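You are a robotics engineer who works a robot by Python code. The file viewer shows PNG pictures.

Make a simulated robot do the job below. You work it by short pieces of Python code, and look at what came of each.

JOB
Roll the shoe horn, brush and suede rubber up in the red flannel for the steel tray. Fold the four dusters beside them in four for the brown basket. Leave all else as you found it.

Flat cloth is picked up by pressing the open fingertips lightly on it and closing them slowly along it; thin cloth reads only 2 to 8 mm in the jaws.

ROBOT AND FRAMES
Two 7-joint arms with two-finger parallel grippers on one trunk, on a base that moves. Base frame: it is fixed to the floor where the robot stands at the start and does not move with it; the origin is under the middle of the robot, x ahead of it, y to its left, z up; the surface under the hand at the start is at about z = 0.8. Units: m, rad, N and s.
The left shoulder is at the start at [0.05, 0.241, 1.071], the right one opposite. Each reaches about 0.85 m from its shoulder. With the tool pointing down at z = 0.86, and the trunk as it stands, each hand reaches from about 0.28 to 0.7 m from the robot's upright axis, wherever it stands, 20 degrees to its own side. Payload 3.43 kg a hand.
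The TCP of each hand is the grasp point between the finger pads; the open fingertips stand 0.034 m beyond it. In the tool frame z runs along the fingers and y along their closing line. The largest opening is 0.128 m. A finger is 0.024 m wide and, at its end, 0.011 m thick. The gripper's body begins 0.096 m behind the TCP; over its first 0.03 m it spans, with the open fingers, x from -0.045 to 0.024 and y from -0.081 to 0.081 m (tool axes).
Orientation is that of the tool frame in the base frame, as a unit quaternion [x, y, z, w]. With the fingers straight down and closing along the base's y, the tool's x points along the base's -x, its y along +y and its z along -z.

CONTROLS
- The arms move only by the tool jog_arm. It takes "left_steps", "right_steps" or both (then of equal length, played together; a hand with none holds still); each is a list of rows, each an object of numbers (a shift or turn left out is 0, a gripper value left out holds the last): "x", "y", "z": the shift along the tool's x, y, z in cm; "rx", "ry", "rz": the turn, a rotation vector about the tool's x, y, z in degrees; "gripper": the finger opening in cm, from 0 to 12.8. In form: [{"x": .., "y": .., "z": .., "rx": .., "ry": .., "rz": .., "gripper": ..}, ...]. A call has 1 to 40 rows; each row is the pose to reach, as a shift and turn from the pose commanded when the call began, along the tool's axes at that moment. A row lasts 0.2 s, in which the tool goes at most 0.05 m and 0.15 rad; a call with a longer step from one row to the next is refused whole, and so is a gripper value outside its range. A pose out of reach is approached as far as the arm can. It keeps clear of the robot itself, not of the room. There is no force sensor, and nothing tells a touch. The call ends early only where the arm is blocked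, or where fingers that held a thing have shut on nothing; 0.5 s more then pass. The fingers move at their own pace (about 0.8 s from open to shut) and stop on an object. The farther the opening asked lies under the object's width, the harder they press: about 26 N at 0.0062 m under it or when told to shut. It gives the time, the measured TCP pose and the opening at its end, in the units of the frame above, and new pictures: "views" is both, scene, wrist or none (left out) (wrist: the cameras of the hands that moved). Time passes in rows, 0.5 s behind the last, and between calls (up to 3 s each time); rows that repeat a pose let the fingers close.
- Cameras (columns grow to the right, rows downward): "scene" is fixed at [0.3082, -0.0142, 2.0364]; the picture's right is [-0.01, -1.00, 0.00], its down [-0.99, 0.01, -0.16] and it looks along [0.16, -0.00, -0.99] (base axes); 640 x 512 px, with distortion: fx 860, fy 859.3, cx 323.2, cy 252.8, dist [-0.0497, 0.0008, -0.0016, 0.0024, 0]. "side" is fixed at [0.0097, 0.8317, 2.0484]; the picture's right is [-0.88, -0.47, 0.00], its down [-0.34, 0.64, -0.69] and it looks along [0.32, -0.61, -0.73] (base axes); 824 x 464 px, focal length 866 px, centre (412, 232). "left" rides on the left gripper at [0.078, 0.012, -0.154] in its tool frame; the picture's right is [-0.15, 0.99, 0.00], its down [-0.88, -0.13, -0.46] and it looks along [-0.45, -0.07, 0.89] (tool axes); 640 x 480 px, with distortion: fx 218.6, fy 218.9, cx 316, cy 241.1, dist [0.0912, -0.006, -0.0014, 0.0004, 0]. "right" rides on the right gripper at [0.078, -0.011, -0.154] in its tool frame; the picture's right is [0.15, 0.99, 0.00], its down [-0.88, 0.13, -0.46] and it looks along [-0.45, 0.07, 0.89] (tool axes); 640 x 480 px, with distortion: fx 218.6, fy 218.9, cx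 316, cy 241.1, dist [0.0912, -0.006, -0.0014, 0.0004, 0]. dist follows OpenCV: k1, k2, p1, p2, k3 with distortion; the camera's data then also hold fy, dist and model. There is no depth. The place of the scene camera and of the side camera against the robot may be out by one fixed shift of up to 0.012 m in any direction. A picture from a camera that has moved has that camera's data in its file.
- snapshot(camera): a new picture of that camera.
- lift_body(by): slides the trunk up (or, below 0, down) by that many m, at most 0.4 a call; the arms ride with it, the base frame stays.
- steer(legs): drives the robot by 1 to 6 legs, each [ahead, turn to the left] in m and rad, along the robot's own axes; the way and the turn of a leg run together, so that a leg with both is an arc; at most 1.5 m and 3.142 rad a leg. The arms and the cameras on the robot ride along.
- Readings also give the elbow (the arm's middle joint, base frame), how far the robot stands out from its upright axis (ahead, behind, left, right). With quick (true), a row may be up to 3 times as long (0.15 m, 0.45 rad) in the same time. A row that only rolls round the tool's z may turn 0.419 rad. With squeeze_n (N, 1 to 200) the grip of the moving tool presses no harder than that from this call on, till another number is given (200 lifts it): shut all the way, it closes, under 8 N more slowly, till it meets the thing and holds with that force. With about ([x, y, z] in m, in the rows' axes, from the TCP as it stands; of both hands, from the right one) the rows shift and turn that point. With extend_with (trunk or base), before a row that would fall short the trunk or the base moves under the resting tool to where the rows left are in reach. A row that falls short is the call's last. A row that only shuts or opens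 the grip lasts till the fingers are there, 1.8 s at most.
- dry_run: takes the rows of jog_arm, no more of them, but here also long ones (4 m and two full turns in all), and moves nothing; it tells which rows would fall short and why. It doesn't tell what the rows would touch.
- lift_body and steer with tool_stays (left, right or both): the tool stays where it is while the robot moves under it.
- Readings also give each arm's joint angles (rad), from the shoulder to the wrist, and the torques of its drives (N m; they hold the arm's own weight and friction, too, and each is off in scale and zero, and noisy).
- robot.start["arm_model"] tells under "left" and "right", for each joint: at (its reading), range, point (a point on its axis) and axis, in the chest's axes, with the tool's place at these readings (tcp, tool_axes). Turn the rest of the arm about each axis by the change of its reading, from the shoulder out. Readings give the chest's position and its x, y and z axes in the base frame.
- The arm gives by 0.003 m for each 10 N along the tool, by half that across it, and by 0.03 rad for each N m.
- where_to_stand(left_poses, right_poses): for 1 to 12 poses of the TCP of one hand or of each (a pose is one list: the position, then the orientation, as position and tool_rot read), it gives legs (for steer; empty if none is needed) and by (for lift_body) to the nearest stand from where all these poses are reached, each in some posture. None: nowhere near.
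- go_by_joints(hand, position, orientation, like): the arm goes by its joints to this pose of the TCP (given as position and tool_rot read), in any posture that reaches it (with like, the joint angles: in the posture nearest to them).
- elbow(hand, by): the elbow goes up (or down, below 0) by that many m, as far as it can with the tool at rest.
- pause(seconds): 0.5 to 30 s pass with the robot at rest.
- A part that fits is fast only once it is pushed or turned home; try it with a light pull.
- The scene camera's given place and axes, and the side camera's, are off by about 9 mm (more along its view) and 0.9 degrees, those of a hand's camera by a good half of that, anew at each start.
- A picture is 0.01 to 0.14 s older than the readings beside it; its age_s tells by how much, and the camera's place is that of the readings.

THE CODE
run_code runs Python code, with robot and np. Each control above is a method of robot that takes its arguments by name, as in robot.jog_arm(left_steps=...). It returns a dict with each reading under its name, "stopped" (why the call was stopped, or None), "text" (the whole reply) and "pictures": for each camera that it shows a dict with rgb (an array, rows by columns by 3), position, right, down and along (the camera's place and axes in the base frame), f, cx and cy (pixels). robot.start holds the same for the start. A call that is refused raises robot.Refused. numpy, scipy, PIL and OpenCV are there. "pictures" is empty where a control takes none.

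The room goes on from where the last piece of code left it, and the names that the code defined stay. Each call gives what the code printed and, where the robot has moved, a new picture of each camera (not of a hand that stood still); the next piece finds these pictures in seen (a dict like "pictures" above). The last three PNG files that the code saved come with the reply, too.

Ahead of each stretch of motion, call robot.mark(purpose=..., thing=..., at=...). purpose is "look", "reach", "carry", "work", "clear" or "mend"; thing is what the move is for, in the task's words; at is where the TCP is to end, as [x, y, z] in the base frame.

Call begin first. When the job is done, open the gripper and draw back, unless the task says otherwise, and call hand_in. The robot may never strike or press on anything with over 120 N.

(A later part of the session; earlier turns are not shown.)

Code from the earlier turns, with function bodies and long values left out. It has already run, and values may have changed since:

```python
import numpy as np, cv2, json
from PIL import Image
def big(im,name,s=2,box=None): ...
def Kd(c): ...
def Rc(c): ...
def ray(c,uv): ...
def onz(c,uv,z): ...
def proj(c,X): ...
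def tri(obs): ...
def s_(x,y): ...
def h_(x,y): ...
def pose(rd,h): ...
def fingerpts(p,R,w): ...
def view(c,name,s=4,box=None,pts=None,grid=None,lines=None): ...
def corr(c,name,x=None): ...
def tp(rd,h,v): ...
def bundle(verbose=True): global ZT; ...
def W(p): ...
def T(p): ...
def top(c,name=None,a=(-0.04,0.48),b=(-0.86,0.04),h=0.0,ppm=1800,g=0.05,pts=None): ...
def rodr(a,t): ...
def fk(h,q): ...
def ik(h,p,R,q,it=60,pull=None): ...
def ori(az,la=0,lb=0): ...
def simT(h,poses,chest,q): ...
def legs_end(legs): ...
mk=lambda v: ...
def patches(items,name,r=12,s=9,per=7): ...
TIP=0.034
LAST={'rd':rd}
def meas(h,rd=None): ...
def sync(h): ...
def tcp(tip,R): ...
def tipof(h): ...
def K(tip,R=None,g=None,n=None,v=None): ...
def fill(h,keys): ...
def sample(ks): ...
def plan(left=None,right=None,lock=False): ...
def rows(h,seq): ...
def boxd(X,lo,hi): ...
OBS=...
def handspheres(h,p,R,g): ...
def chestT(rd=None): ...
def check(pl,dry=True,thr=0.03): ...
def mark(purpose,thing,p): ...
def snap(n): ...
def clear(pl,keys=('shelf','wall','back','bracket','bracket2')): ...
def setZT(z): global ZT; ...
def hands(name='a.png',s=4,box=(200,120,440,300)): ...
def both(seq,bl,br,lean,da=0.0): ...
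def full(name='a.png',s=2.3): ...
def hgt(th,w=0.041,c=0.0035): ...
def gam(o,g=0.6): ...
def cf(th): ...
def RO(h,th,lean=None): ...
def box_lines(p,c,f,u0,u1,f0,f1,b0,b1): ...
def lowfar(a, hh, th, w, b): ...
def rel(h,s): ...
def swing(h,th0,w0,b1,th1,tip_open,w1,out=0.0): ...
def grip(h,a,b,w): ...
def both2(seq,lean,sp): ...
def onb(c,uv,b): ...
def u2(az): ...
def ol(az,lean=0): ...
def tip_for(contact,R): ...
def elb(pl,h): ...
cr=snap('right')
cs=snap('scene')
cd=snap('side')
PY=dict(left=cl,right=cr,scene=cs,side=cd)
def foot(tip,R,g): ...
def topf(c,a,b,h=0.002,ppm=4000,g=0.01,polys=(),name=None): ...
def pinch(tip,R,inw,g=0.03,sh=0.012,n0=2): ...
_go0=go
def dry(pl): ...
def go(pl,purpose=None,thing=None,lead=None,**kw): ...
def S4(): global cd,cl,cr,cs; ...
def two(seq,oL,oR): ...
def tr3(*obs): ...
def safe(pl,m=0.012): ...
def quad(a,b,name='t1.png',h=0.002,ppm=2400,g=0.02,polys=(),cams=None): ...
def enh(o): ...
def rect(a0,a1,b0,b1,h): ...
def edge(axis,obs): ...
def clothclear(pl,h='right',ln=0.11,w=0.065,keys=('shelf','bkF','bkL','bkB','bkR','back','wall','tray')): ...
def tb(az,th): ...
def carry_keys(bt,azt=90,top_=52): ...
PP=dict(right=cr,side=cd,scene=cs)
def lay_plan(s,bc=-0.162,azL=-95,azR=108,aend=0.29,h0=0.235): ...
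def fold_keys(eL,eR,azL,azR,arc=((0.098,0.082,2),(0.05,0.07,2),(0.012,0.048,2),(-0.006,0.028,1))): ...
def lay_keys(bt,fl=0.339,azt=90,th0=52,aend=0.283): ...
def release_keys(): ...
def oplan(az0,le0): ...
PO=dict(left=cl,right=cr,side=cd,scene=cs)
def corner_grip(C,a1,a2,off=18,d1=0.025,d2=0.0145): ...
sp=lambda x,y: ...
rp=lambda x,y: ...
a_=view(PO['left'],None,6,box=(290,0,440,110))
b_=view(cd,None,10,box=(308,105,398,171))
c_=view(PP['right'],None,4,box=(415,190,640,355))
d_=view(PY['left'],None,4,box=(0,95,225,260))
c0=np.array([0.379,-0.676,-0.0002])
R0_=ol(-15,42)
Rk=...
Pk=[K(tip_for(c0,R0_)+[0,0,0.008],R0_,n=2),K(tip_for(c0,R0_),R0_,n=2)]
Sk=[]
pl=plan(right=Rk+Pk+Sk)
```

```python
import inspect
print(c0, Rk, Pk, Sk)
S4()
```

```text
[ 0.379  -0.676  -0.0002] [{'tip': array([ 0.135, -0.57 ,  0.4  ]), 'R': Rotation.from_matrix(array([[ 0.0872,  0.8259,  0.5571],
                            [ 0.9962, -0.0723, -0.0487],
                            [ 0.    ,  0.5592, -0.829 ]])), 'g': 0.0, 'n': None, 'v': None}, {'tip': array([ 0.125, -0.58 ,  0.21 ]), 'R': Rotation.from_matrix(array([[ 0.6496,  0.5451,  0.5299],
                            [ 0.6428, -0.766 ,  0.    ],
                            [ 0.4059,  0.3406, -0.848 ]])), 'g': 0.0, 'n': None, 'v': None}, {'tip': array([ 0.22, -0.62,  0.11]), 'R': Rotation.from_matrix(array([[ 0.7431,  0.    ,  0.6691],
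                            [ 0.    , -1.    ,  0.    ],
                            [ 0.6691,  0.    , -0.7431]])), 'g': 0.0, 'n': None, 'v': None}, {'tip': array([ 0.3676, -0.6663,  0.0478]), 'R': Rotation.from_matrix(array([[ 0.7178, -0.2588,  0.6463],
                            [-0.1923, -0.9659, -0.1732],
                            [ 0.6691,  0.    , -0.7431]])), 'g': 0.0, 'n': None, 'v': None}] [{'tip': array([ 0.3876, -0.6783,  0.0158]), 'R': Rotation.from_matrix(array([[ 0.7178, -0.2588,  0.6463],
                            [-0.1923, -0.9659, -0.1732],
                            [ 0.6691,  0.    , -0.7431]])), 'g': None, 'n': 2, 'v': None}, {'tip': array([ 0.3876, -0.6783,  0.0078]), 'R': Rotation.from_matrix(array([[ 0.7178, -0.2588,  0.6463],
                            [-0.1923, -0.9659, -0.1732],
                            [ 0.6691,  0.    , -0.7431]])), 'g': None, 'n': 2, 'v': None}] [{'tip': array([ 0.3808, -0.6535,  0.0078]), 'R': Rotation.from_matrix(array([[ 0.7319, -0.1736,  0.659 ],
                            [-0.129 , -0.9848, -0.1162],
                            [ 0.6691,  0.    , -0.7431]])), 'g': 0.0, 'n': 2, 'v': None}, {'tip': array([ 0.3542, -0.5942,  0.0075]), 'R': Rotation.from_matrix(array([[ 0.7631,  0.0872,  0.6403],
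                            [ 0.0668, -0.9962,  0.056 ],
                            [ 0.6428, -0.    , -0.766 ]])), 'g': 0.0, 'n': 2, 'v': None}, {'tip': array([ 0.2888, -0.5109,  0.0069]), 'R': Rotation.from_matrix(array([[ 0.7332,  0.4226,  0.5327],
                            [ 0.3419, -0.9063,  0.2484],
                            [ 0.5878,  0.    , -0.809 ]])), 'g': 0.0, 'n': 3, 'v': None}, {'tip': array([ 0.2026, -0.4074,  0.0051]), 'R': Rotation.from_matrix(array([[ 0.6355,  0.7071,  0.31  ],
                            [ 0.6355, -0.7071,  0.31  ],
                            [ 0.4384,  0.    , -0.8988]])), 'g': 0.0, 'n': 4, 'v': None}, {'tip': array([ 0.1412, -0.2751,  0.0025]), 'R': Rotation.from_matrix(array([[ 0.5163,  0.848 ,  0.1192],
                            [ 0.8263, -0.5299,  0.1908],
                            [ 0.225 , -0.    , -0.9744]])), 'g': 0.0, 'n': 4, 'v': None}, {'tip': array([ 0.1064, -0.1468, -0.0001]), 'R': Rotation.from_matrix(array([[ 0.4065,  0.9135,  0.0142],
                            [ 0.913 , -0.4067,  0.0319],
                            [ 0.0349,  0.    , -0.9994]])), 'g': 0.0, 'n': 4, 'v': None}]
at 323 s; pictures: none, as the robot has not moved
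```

```python
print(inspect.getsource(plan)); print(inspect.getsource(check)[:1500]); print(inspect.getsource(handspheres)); print(OBS)
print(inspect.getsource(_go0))
Image.fromarray(np.hstack([topf(c,(0.2,0.45),(-0.82,-0.55),0.01,3000,0.02,()) for c in (cs,cd)])).save('t1.png')
Image.fromarray(cd['rgb']).resize((1648,928)).save('t2.png')
Image.fromarray(cs['rgb']).resize((1280,1024)).save('t3.png')
```

```text
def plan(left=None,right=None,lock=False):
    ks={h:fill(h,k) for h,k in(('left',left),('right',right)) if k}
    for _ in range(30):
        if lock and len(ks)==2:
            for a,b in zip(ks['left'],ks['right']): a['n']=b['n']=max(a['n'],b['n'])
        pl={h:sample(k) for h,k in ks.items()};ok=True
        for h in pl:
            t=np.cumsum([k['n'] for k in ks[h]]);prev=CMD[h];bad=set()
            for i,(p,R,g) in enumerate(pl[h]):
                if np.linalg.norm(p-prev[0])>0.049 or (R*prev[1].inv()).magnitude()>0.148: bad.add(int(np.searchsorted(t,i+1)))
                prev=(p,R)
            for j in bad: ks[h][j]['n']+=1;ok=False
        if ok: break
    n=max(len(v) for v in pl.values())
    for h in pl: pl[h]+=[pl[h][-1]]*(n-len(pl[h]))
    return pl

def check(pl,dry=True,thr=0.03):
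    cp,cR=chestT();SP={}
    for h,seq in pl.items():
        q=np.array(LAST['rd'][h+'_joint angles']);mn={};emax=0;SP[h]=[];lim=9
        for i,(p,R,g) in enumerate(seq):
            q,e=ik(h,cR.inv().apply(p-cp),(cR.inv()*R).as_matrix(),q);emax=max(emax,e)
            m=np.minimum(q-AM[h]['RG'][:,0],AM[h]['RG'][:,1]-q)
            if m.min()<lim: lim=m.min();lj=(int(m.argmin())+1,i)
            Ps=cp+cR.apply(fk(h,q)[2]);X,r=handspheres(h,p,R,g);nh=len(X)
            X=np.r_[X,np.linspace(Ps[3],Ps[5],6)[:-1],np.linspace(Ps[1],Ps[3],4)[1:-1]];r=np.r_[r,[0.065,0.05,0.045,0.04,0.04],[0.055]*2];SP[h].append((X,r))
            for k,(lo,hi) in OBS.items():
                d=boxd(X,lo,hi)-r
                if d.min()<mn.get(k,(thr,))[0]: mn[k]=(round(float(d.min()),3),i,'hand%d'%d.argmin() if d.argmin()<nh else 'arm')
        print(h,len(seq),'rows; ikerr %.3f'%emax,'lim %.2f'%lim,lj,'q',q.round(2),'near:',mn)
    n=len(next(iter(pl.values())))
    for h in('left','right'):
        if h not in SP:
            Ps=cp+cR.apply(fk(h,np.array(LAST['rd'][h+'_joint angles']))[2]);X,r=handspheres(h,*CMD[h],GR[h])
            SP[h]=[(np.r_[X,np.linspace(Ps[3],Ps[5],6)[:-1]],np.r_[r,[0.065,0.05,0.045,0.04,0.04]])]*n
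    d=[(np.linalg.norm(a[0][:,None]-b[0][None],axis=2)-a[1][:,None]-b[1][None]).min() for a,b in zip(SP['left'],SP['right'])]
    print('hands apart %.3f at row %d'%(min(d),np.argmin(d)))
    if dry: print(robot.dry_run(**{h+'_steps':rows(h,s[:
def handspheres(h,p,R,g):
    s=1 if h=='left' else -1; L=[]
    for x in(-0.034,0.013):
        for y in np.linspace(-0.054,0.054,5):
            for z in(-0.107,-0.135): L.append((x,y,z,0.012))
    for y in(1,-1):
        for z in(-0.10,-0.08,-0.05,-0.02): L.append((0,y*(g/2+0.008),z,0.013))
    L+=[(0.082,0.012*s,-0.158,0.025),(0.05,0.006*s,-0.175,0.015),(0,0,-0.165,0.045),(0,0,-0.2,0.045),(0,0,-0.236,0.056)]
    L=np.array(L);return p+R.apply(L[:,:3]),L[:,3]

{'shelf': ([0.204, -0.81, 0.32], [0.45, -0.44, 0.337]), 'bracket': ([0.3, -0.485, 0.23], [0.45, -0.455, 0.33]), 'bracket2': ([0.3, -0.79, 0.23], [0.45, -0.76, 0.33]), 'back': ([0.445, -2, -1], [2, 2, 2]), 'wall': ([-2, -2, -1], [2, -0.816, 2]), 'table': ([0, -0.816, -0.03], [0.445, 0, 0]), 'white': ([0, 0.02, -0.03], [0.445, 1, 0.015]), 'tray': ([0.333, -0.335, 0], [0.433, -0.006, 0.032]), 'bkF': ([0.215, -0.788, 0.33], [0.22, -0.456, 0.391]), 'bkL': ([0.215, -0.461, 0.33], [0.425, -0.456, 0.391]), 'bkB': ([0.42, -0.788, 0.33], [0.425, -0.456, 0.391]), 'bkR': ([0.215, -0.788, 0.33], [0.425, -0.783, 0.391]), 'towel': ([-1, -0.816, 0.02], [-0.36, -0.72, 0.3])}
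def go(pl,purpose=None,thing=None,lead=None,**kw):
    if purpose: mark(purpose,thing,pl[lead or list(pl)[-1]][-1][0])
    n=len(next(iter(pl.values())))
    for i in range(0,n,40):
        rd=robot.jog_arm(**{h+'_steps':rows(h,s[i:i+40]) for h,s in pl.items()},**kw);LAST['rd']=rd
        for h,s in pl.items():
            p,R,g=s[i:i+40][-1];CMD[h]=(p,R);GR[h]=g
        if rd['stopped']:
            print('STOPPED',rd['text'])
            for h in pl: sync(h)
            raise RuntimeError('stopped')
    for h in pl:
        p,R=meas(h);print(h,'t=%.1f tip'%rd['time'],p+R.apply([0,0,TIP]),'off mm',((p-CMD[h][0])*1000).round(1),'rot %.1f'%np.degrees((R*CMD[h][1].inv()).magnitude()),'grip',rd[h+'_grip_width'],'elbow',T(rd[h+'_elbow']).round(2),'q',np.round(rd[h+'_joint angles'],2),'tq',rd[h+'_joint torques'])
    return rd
at 323 s; pictures: t1.png, t2.png, t3.png
```

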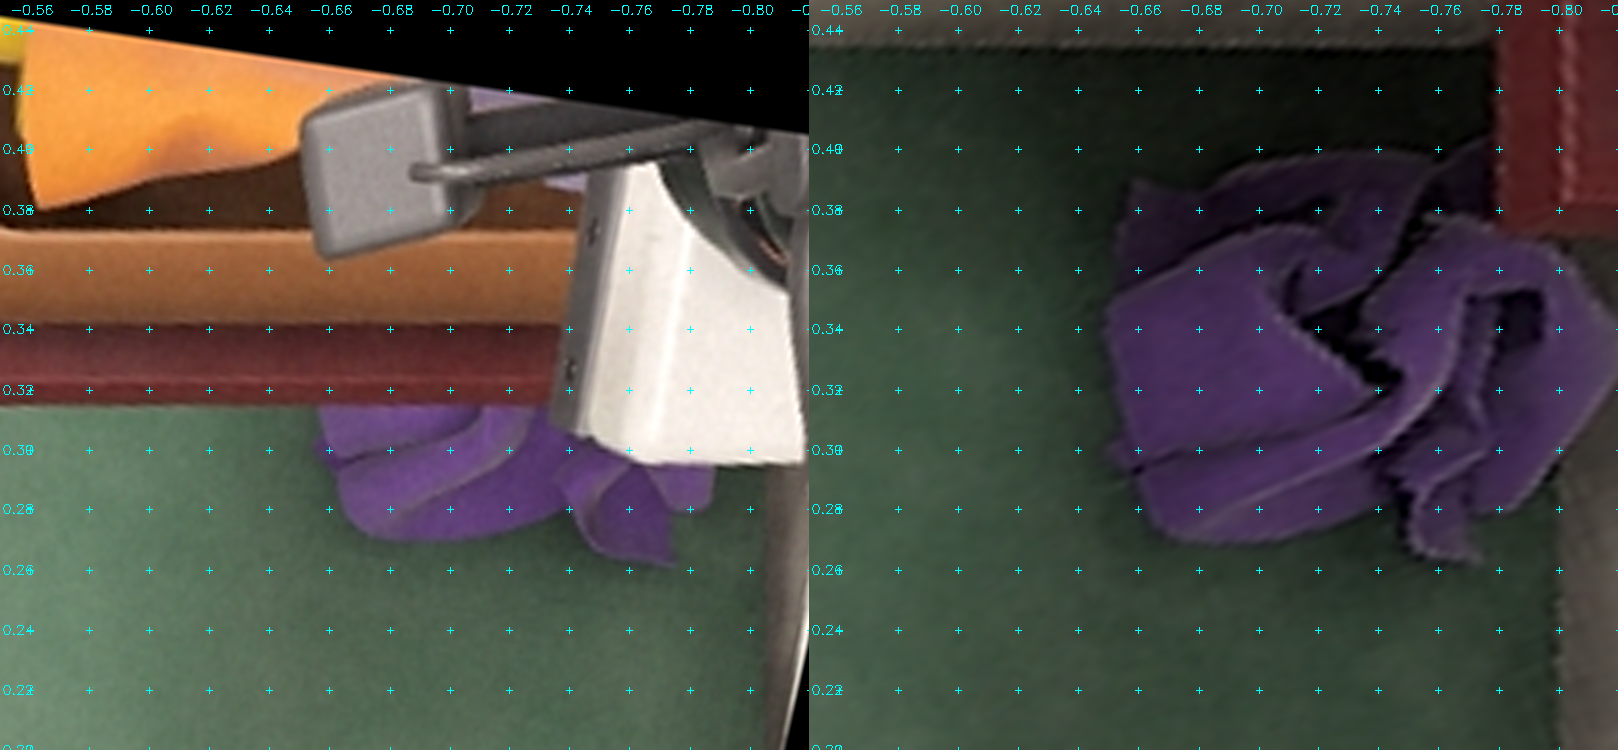

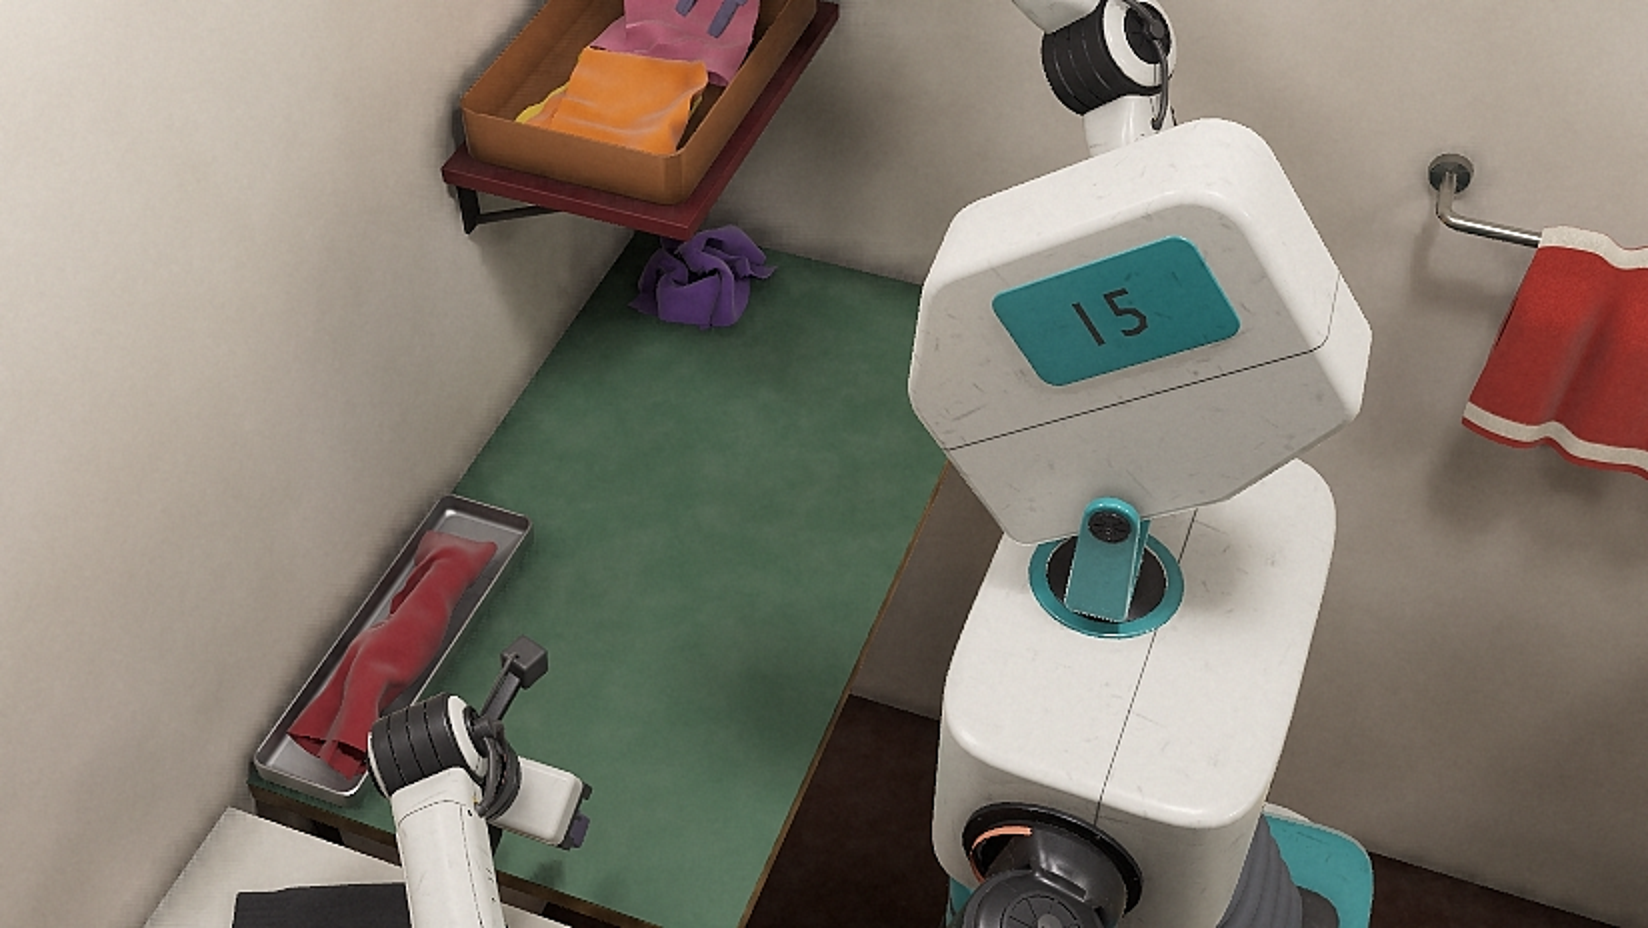

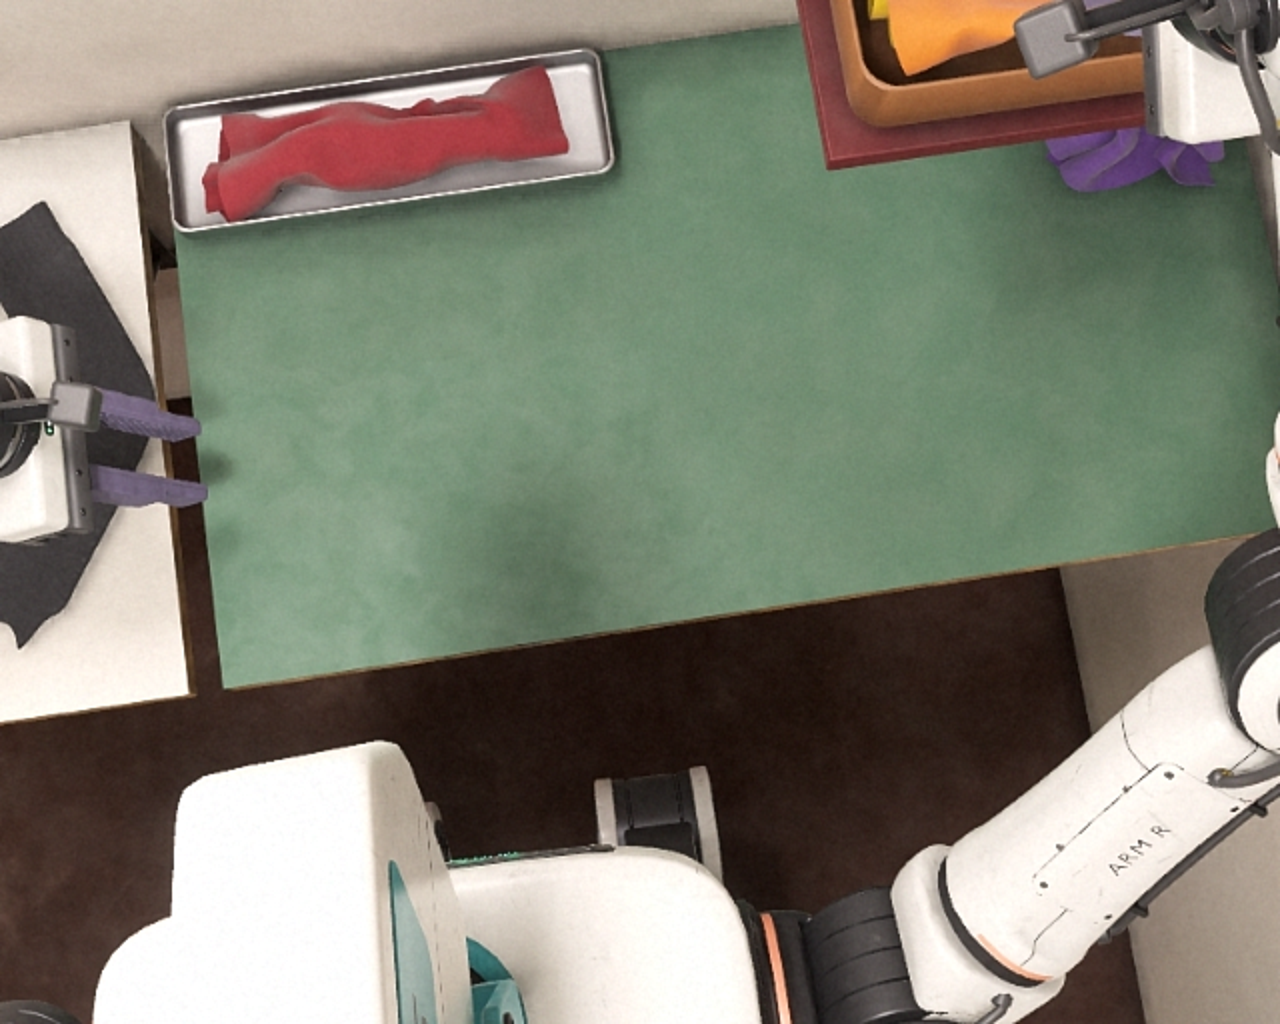

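```python
Rk=[K((0.135,-0.57,0.40),tb(85,34),0.0),K((0.115,-0.575,0.20),ori(40,-32,0),0.0),K((0.19,-0.605,0.075),ol(0,42),0.0),K(Rk[3]['tip']+[0,0.008,-0.004],R0_,0.0)]
pl=plan(right=Rk);check(pl,dry=True,thr=0.05)
for p,R,g in pl['right']: print((p+R.apply([0,0,TIP])).round(3))
```

```text
right 22 rows; ikerr 0.000 lim 0.07 (3, 19) q [ 2.08  0.99 -2.45  1.44 -1.82  0.61  0.9 ] near: {'wall': (0.035, 9, 'arm'), 'towel': (0.018, 13, 'arm'), 'shelf': (0.02, 21, 'hand32'), 'bkF': (0.032, 21, 'hand32')}
hands apart 0.465 at row 8
every row is in reach
[ 0.203 -0.566  0.444]
[ 0.172 -0.567  0.432]
[ 0.148 -0.569  0.417]
[ 0.135 -0.57   0.4  ]
[ 0.129 -0.571  0.376]
[ 0.124 -0.572  0.343]
[ 0.12  -0.572  0.306]
[ 0.117 -0.573  0.267]
[ 0.116 -0.574  0.23 ]
[ 0.115 -0.575  0.2  ]
[ 0.118 -0.577  0.174]
[ 0.127 -0.581  0.148]
[ 0.139 -0.586  0.125]
[ 0.155 -0.592  0.103]
[ 0.172 -0.599  0.086]
[ 0.19  -0.605  0.075]
[ 0.21  -0.612  0.067]
[ 0.235 -0.62   0.06 ]
[ 0.263 -0.628  0.053]
[ 0.295 -0.638  0.048]
[ 0.33  -0.648  0.045]
[ 0.368 -0.658  0.044]
at 323 s; pictures: scene, side
```

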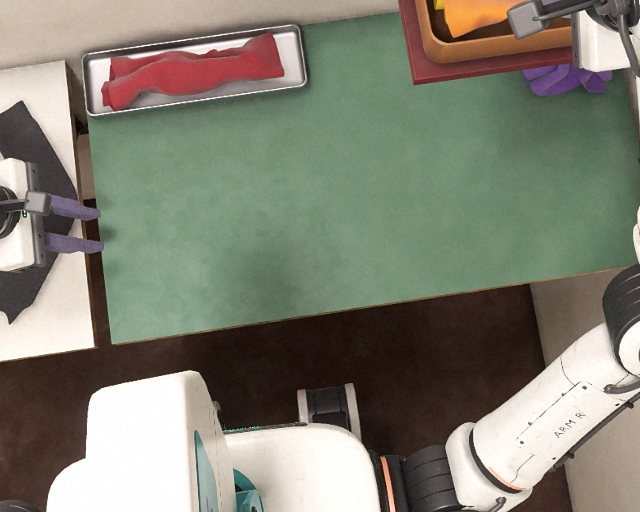

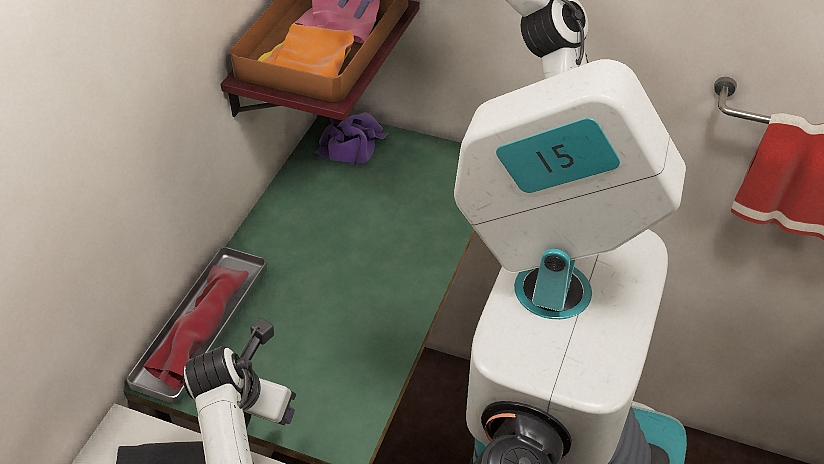

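```python
print(elb(pl,'right').round(3)[::2], T(LAST['rd']['right_elbow']))
Rk2=[K((0.14,-0.555,0.40),tb(85,34),0.0),K((0.125,-0.53,0.20),ori(45,-32,0),0.0),K((0.21,-0.565,0.07),ol(8,42),0.0),K(Rk[3]['tip']+[0,0,-0.004],R0_,0.0)]
pl=plan(right=Rk2);check(pl,dry=True,thr=0.06)
print(elb(pl,'right').round(3)[::2])
```

```text
[[-0.132 -0.624  0.465]
 [-0.175 -0.667  0.428]
 [-0.194 -0.688  0.393]
 [-0.212 -0.707  0.344]
 [-0.233 -0.715  0.293]
 [-0.256 -0.715  0.252]
 [-0.274 -0.711  0.227]
 [-0.275 -0.711  0.228]
 [-0.249 -0.715  0.255]
 [-0.192 -0.71   0.31 ]
 [-0.12  -0.681  0.346]] [-0.1011 -0.5917  0.4783]
right 22 rows; ikerr 0.000 lim 0.16 (6, 1) q [ 2.02  1.02 -2.35  1.44 -1.86  0.64  0.89] near: {'wall': (0.035, 11, 'arm'), 'towel': (0.044, 13, 'arm'), 'shelf': (0.024, 21, 'hand32'), 'bkF': (0.036, 21, 'hand32')}
hands apart 0.418 at row 9
every row is in reach
[[-0.131 -0.622  0.466]
 [-0.172 -0.663  0.432]
 [-0.187 -0.683  0.403]
 [-0.2   -0.7    0.363]
 [-0.214 -0.711  0.322]
 [-0.233 -0.716  0.285]
 [-0.25  -0.716  0.26 ]
 [-0.248 -0.716  0.26 ]
 [-0.222 -0.715  0.282]
 [-0.173 -0.705  0.314]
 [-0.116 -0.682  0.334]]
at 323 s; pictures: scene, side
```

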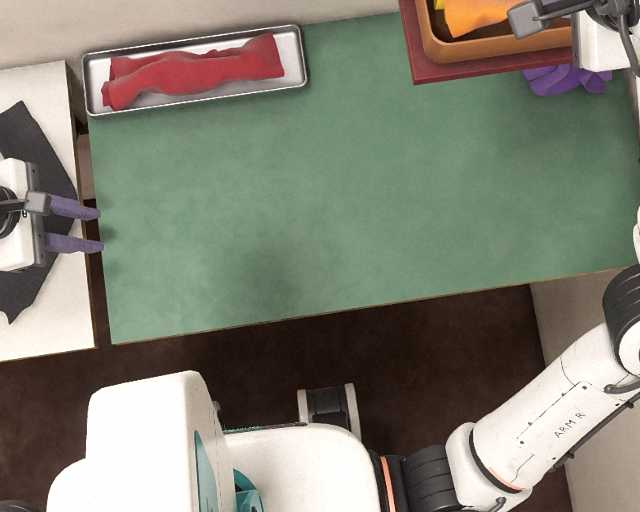

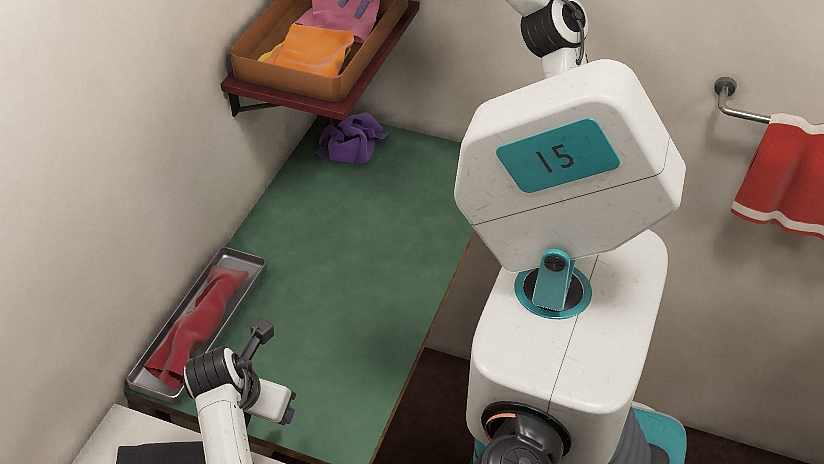

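```python
n=19
pl1={'right':pl['right'][:n]}
safe(pl1,0.02)
rd=go(pl1,'reach','purple duster',squeeze_n=40)
S4()
Image.fromarray(cr['rgb']).resize((1600,1200),Image.LANCZOS).save('t1.png')
Image.fromarray(np.hstack([topf(c,(0.22,0.45),(-0.82,-0.58),0.003,3600,0.02,()) for c in (cr,cd)])).save('t2.png')
```

```text
right t=327.4 tip [ 0.2789 -0.6032  0.0484] off mm [ 0.5 -0.5 -0.4] rot 0.1 grip 0.0 elbow [-0.17 -0.71  0.3 ] q [ 2.01  1.37 -2.15  1.88 -2.02  0.8   0.76] tq [7.94, -5.73, 5.91, -1.37, -0.63, -0.43, 0.14]
at 327 s; pictures: scene, right, side, t1.png, t2.png
```

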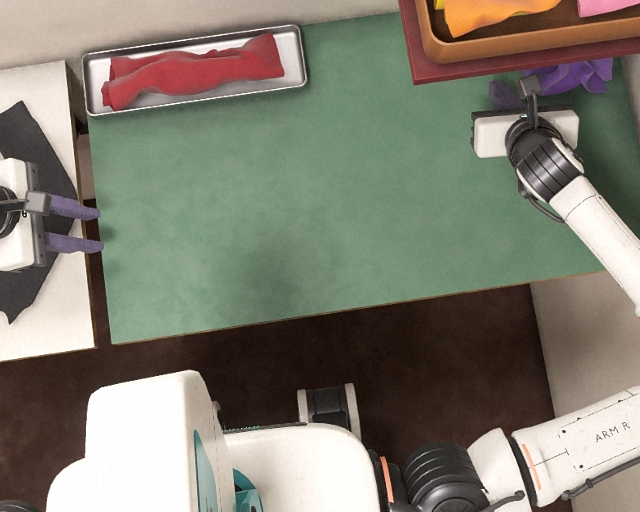

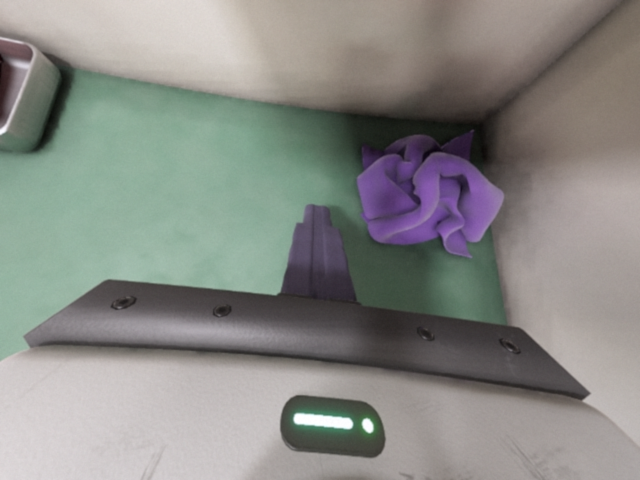

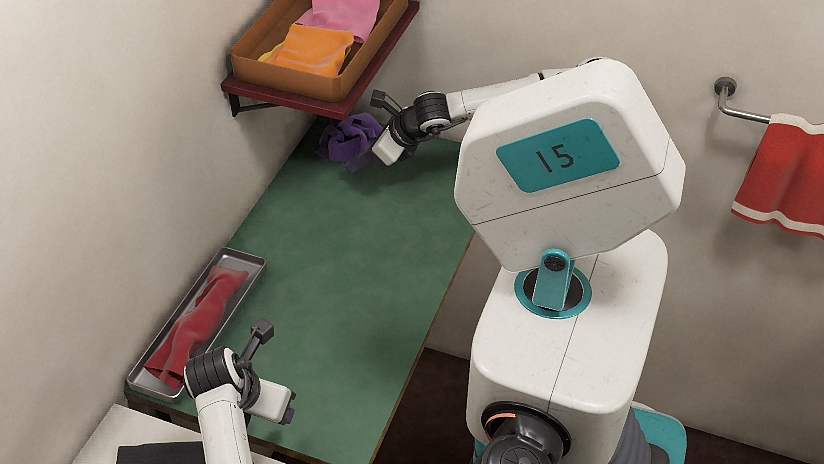

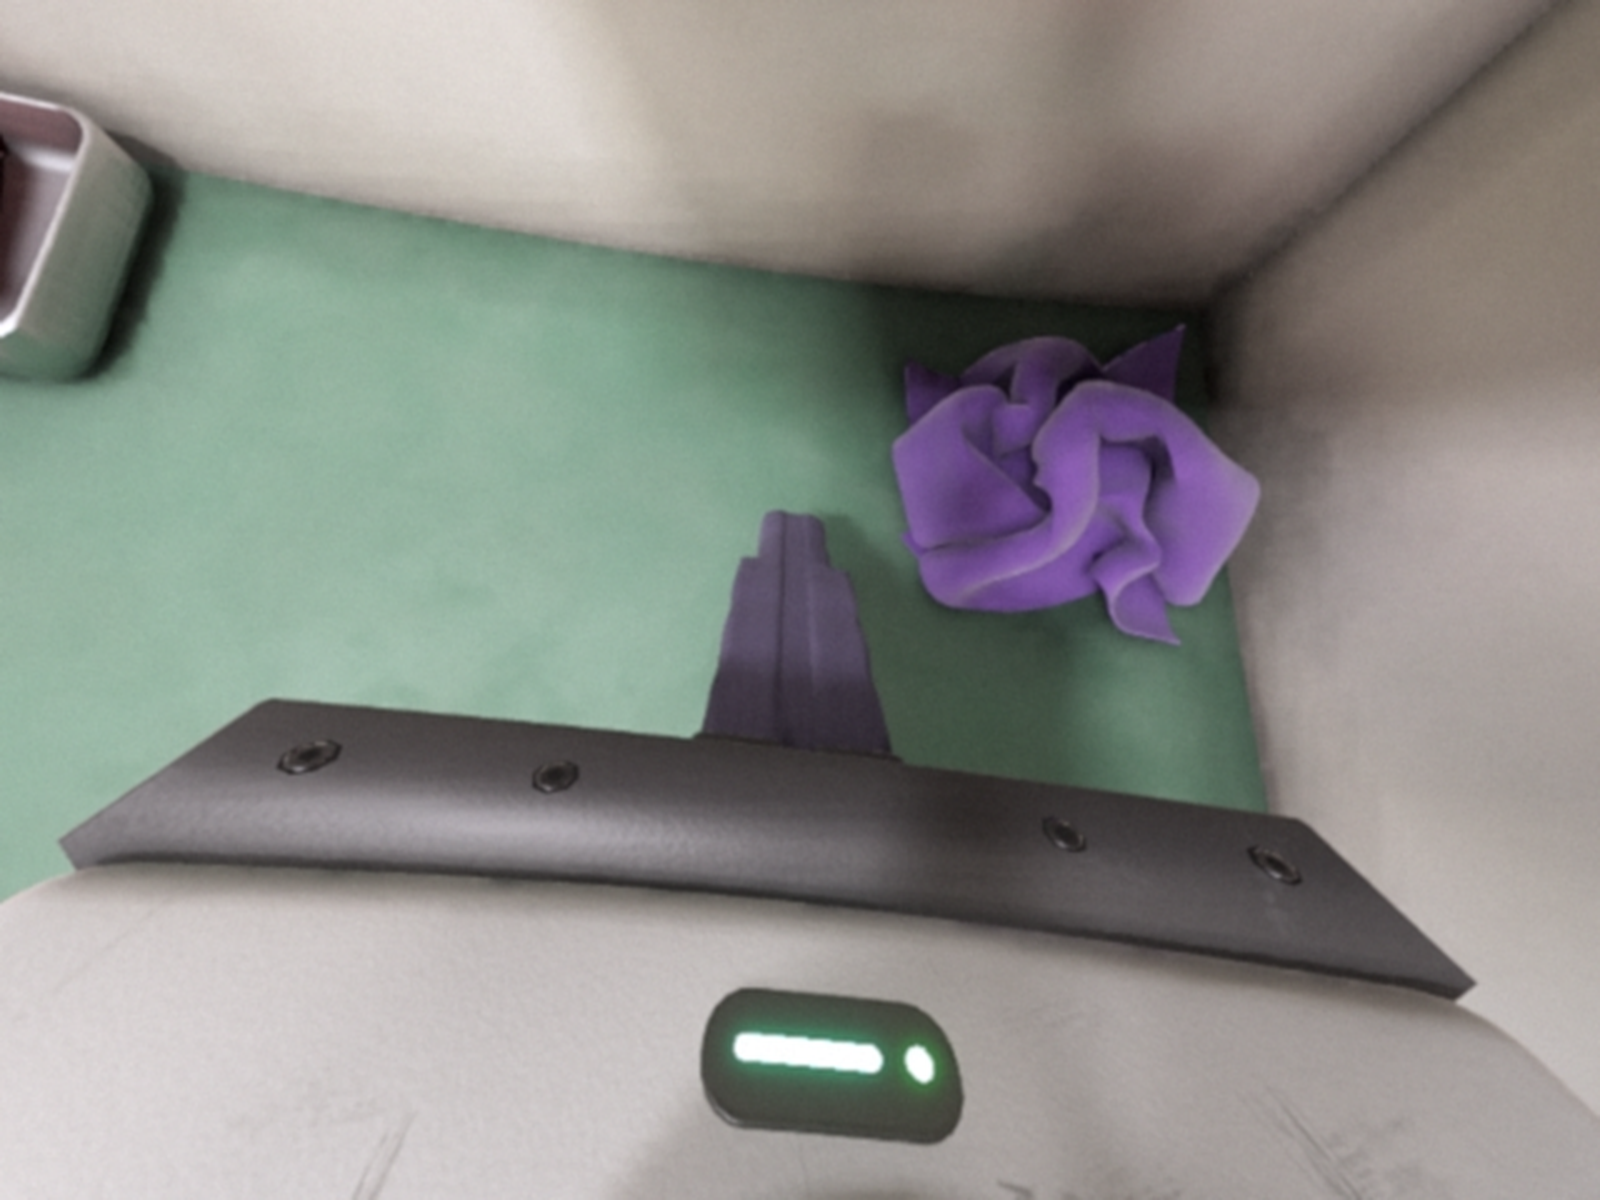

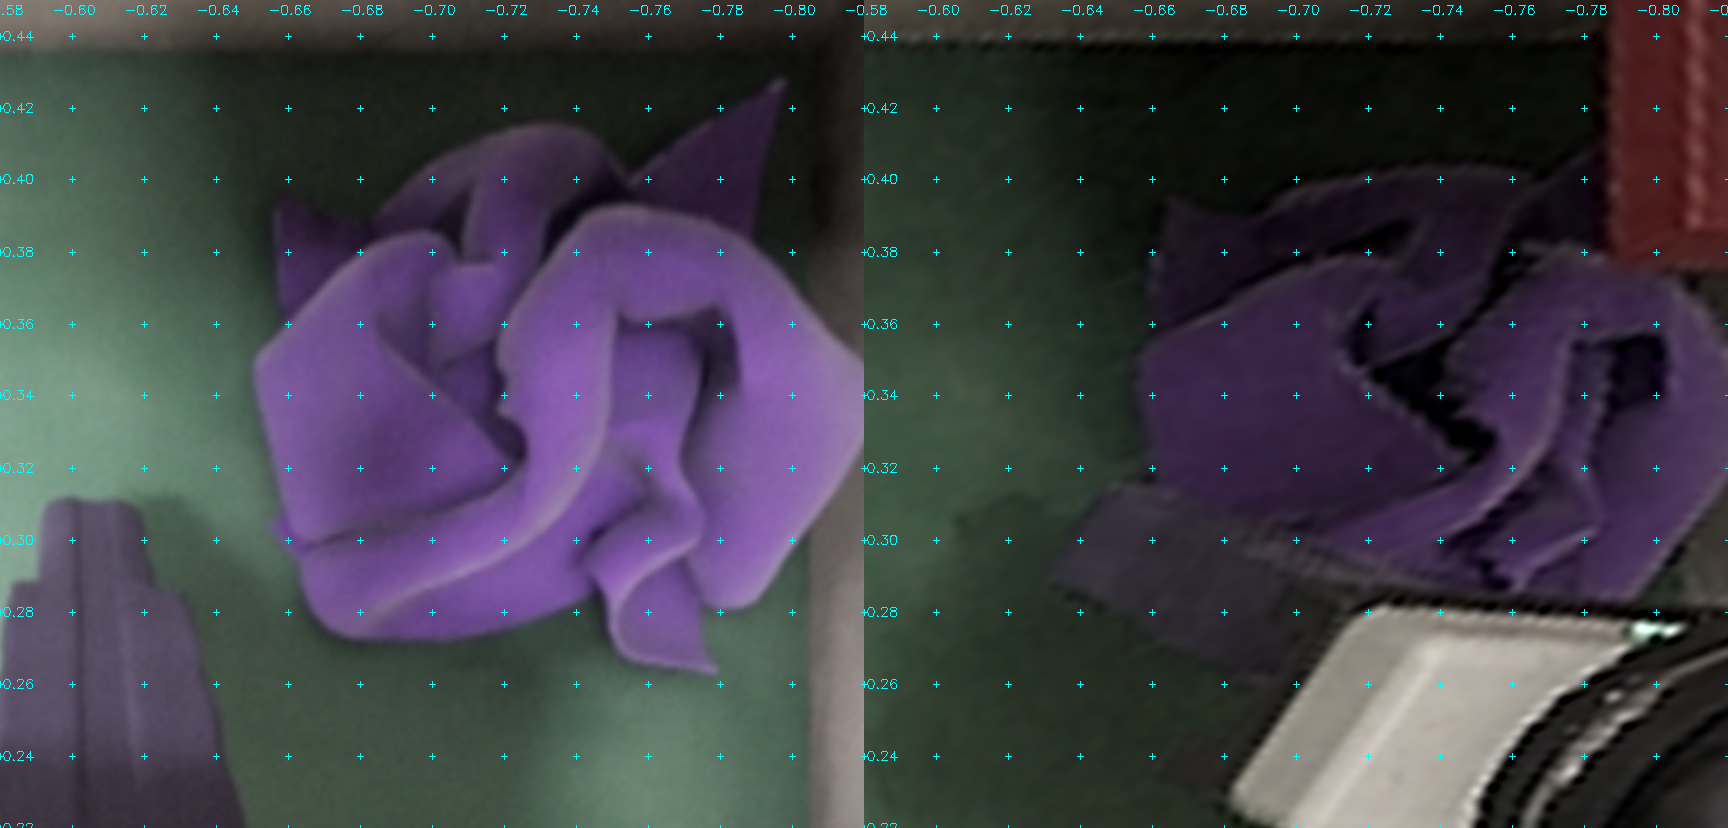

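```python
c0=np.array([0.376,-0.668,-0.0002]);R0_=ol(-17,41)
t0=tip_for(c0,R0_)
Rk=[K(t0+[-0.035,0.022,0.032],ol(-12,42),0.0),K(t0+[-0.002,0.002,0.014],R0_,0.0,n=2)]
pl=plan(right=Rk);check(pl,dry=False,thr=0.04)
safe(pl,0.018)
rd=go(pl,'reach','purple duster')
S4()
Image.fromarray(cr['rgb'][90:330,180:500]).resize((1600,1200),Image.LANCZOS).save('t1.png')
Image.fromarray(np.hstack([topf(c,(0.26,0.45),(-0.80,-0.60),0.003,4400,0.02,()) for c in (cr,cd)])).save('t2.png')
```

```text
right 5 rows; ikerr 0.000 lim 0.41 (3, 1) q [ 1.83  1.   -2.15  1.32 -1.87  0.69  0.83] near: {'shelf': (0.03, 3, 'hand32')}
hands apart 0.499 at row 4
right t=328.8 tip [ 0.3831 -0.6683  0.0205] off mm [ 0.6  0.3 -1. ] rot 0.2 grip 0.0 elbow [-0.07 -0.66  0.31] q [ 1.82  1.   -2.13  1.31 -1.87  0.7   0.83] tq [12.21, -3.99, 5.49, -2.74, -0.64, -0.54, 0.18]
at 329 s; pictures: scene, right, side, t1.png, t2.png
```

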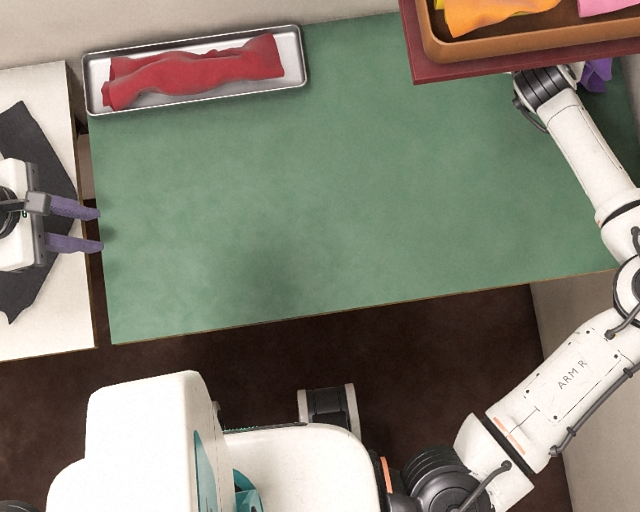

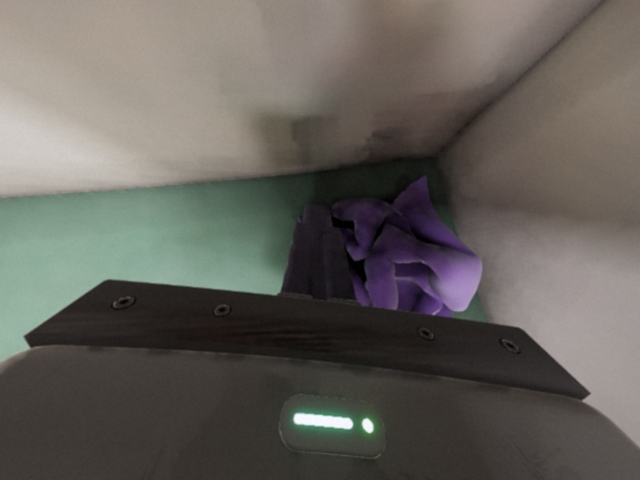

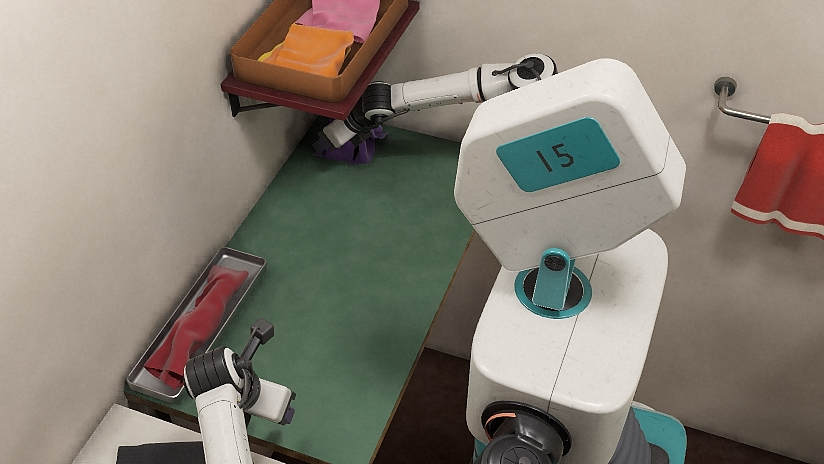

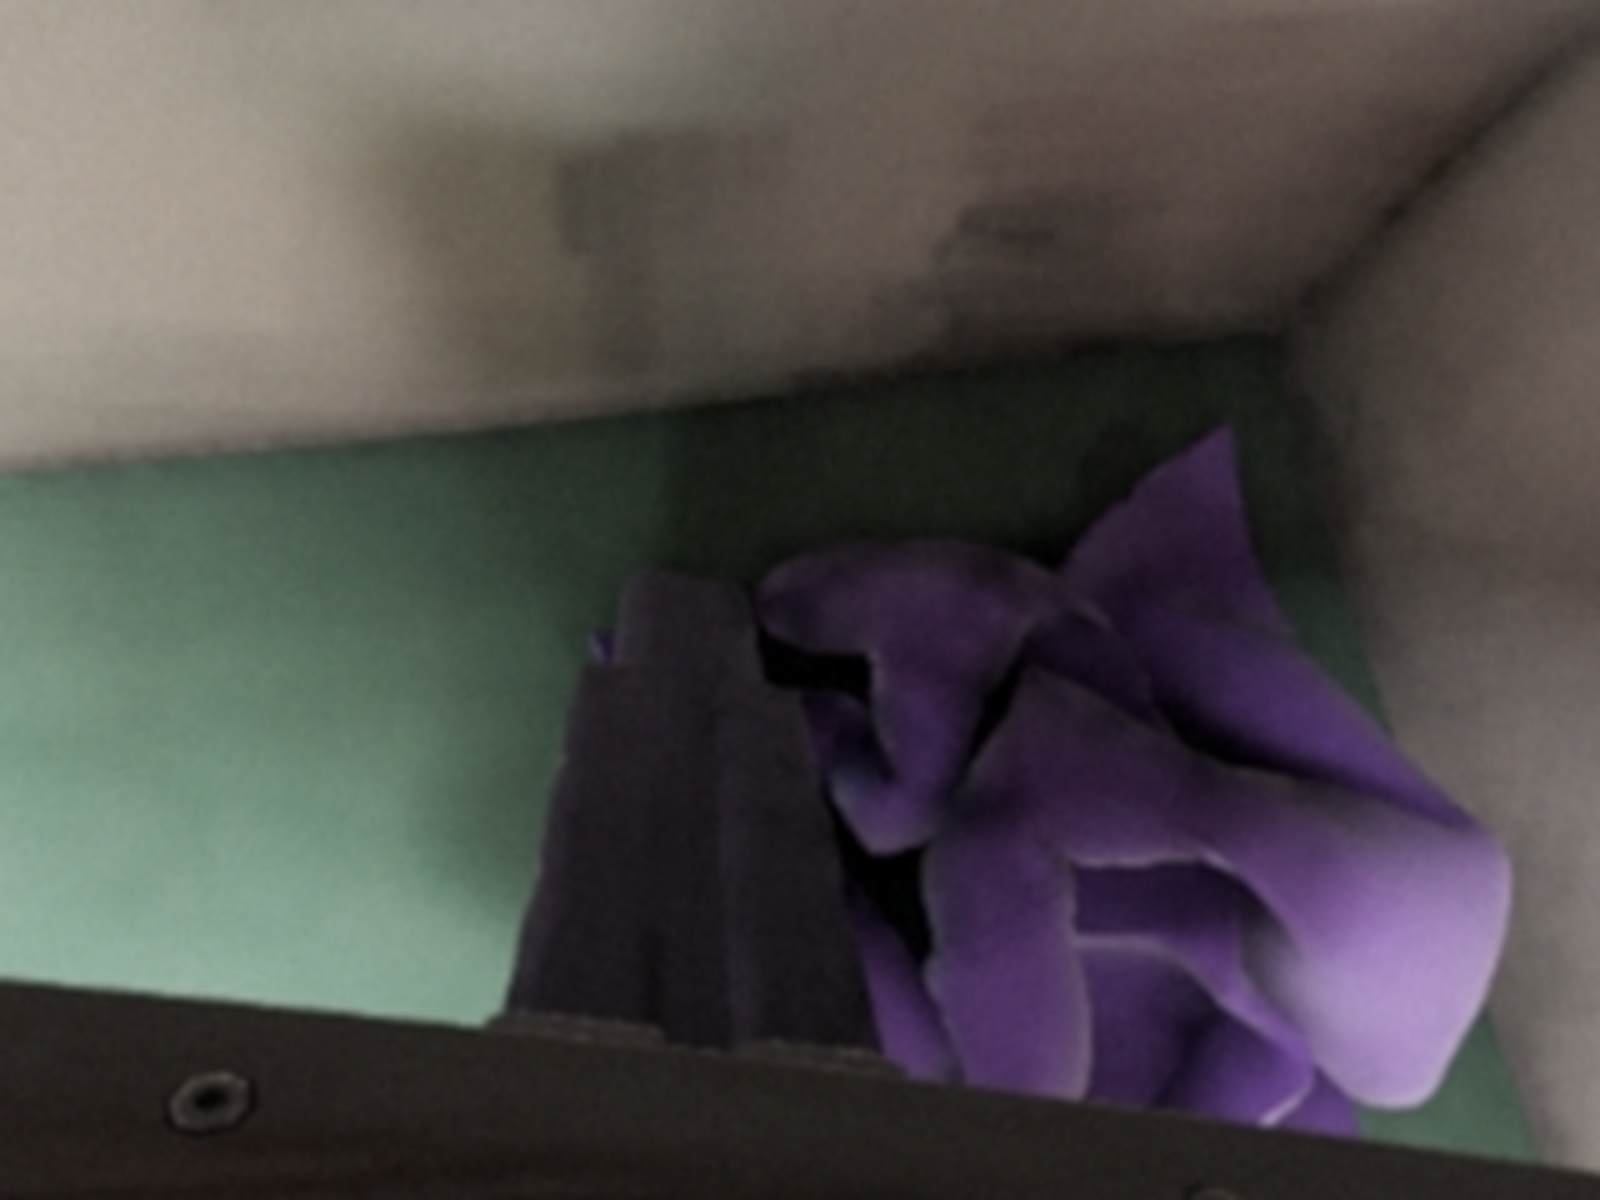

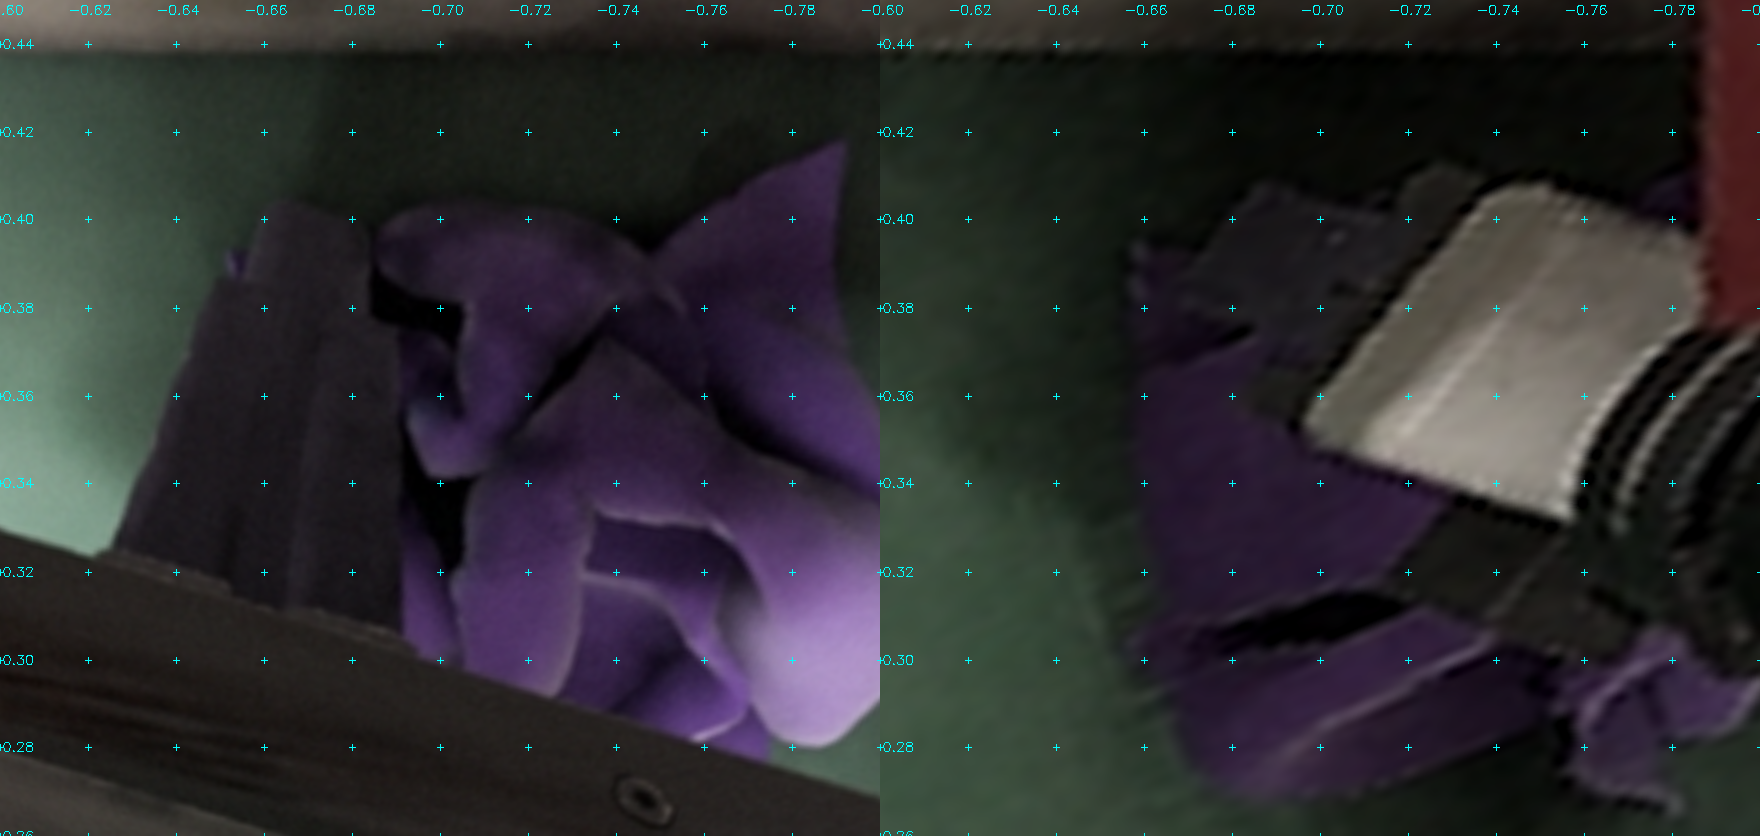

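```python
def sk(a,b,az,ln,n,h=-0.0002):
    R=ol(az,ln);return K(tip_for((a,b,h),R),R,0.0,n=n)
Pk=[K(t0+[0.001,0,0.004],R0_,0.0,n=1),K(t0+[0.001,0,0],R0_,0.0,n=2)]
S1=[sk(0.374,-0.645,-12,41,2),sk(0.352,-0.585,2,40,2),sk(0.30,-0.51,22,36,3)]
pl=plan(right=Pk+S1);check(pl,dry=False,thr=0.04);safe(pl,0.018)
rd=go(pl,'work','purple duster')
S4()
Image.fromarray(np.hstack([topf(c,(0.18,0.45),(-0.80,-0.44),0.003,2500,0.02,()) for c in (cr,cd)])).save('t2.png')
```

```text
right 10 rows; ikerr 0.000 lim 0.43 (3, 2) q [ 1.85  1.12 -2.11  1.66 -1.56  0.66  0.14] near: {'table': (0.035, 2, 'hand23'), 'bracket': (0.026, 9, 'hand28')}
hands apart 0.465 at row 9
right t=331.1 tip [ 0.3107 -0.5071  0.0091] off mm [ 1.5 -0.5  2.2] rot 0.5 grip 0.0 elbow [-0.1  -0.68  0.31] q [ 1.85  1.12 -2.1   1.66 -1.57  0.67  0.15] tq [8.73, -4.52, 4.39, -1.22, 0.12, 0.07, 0.13]
at 331 s; pictures: scene, right, side, t2.png
```

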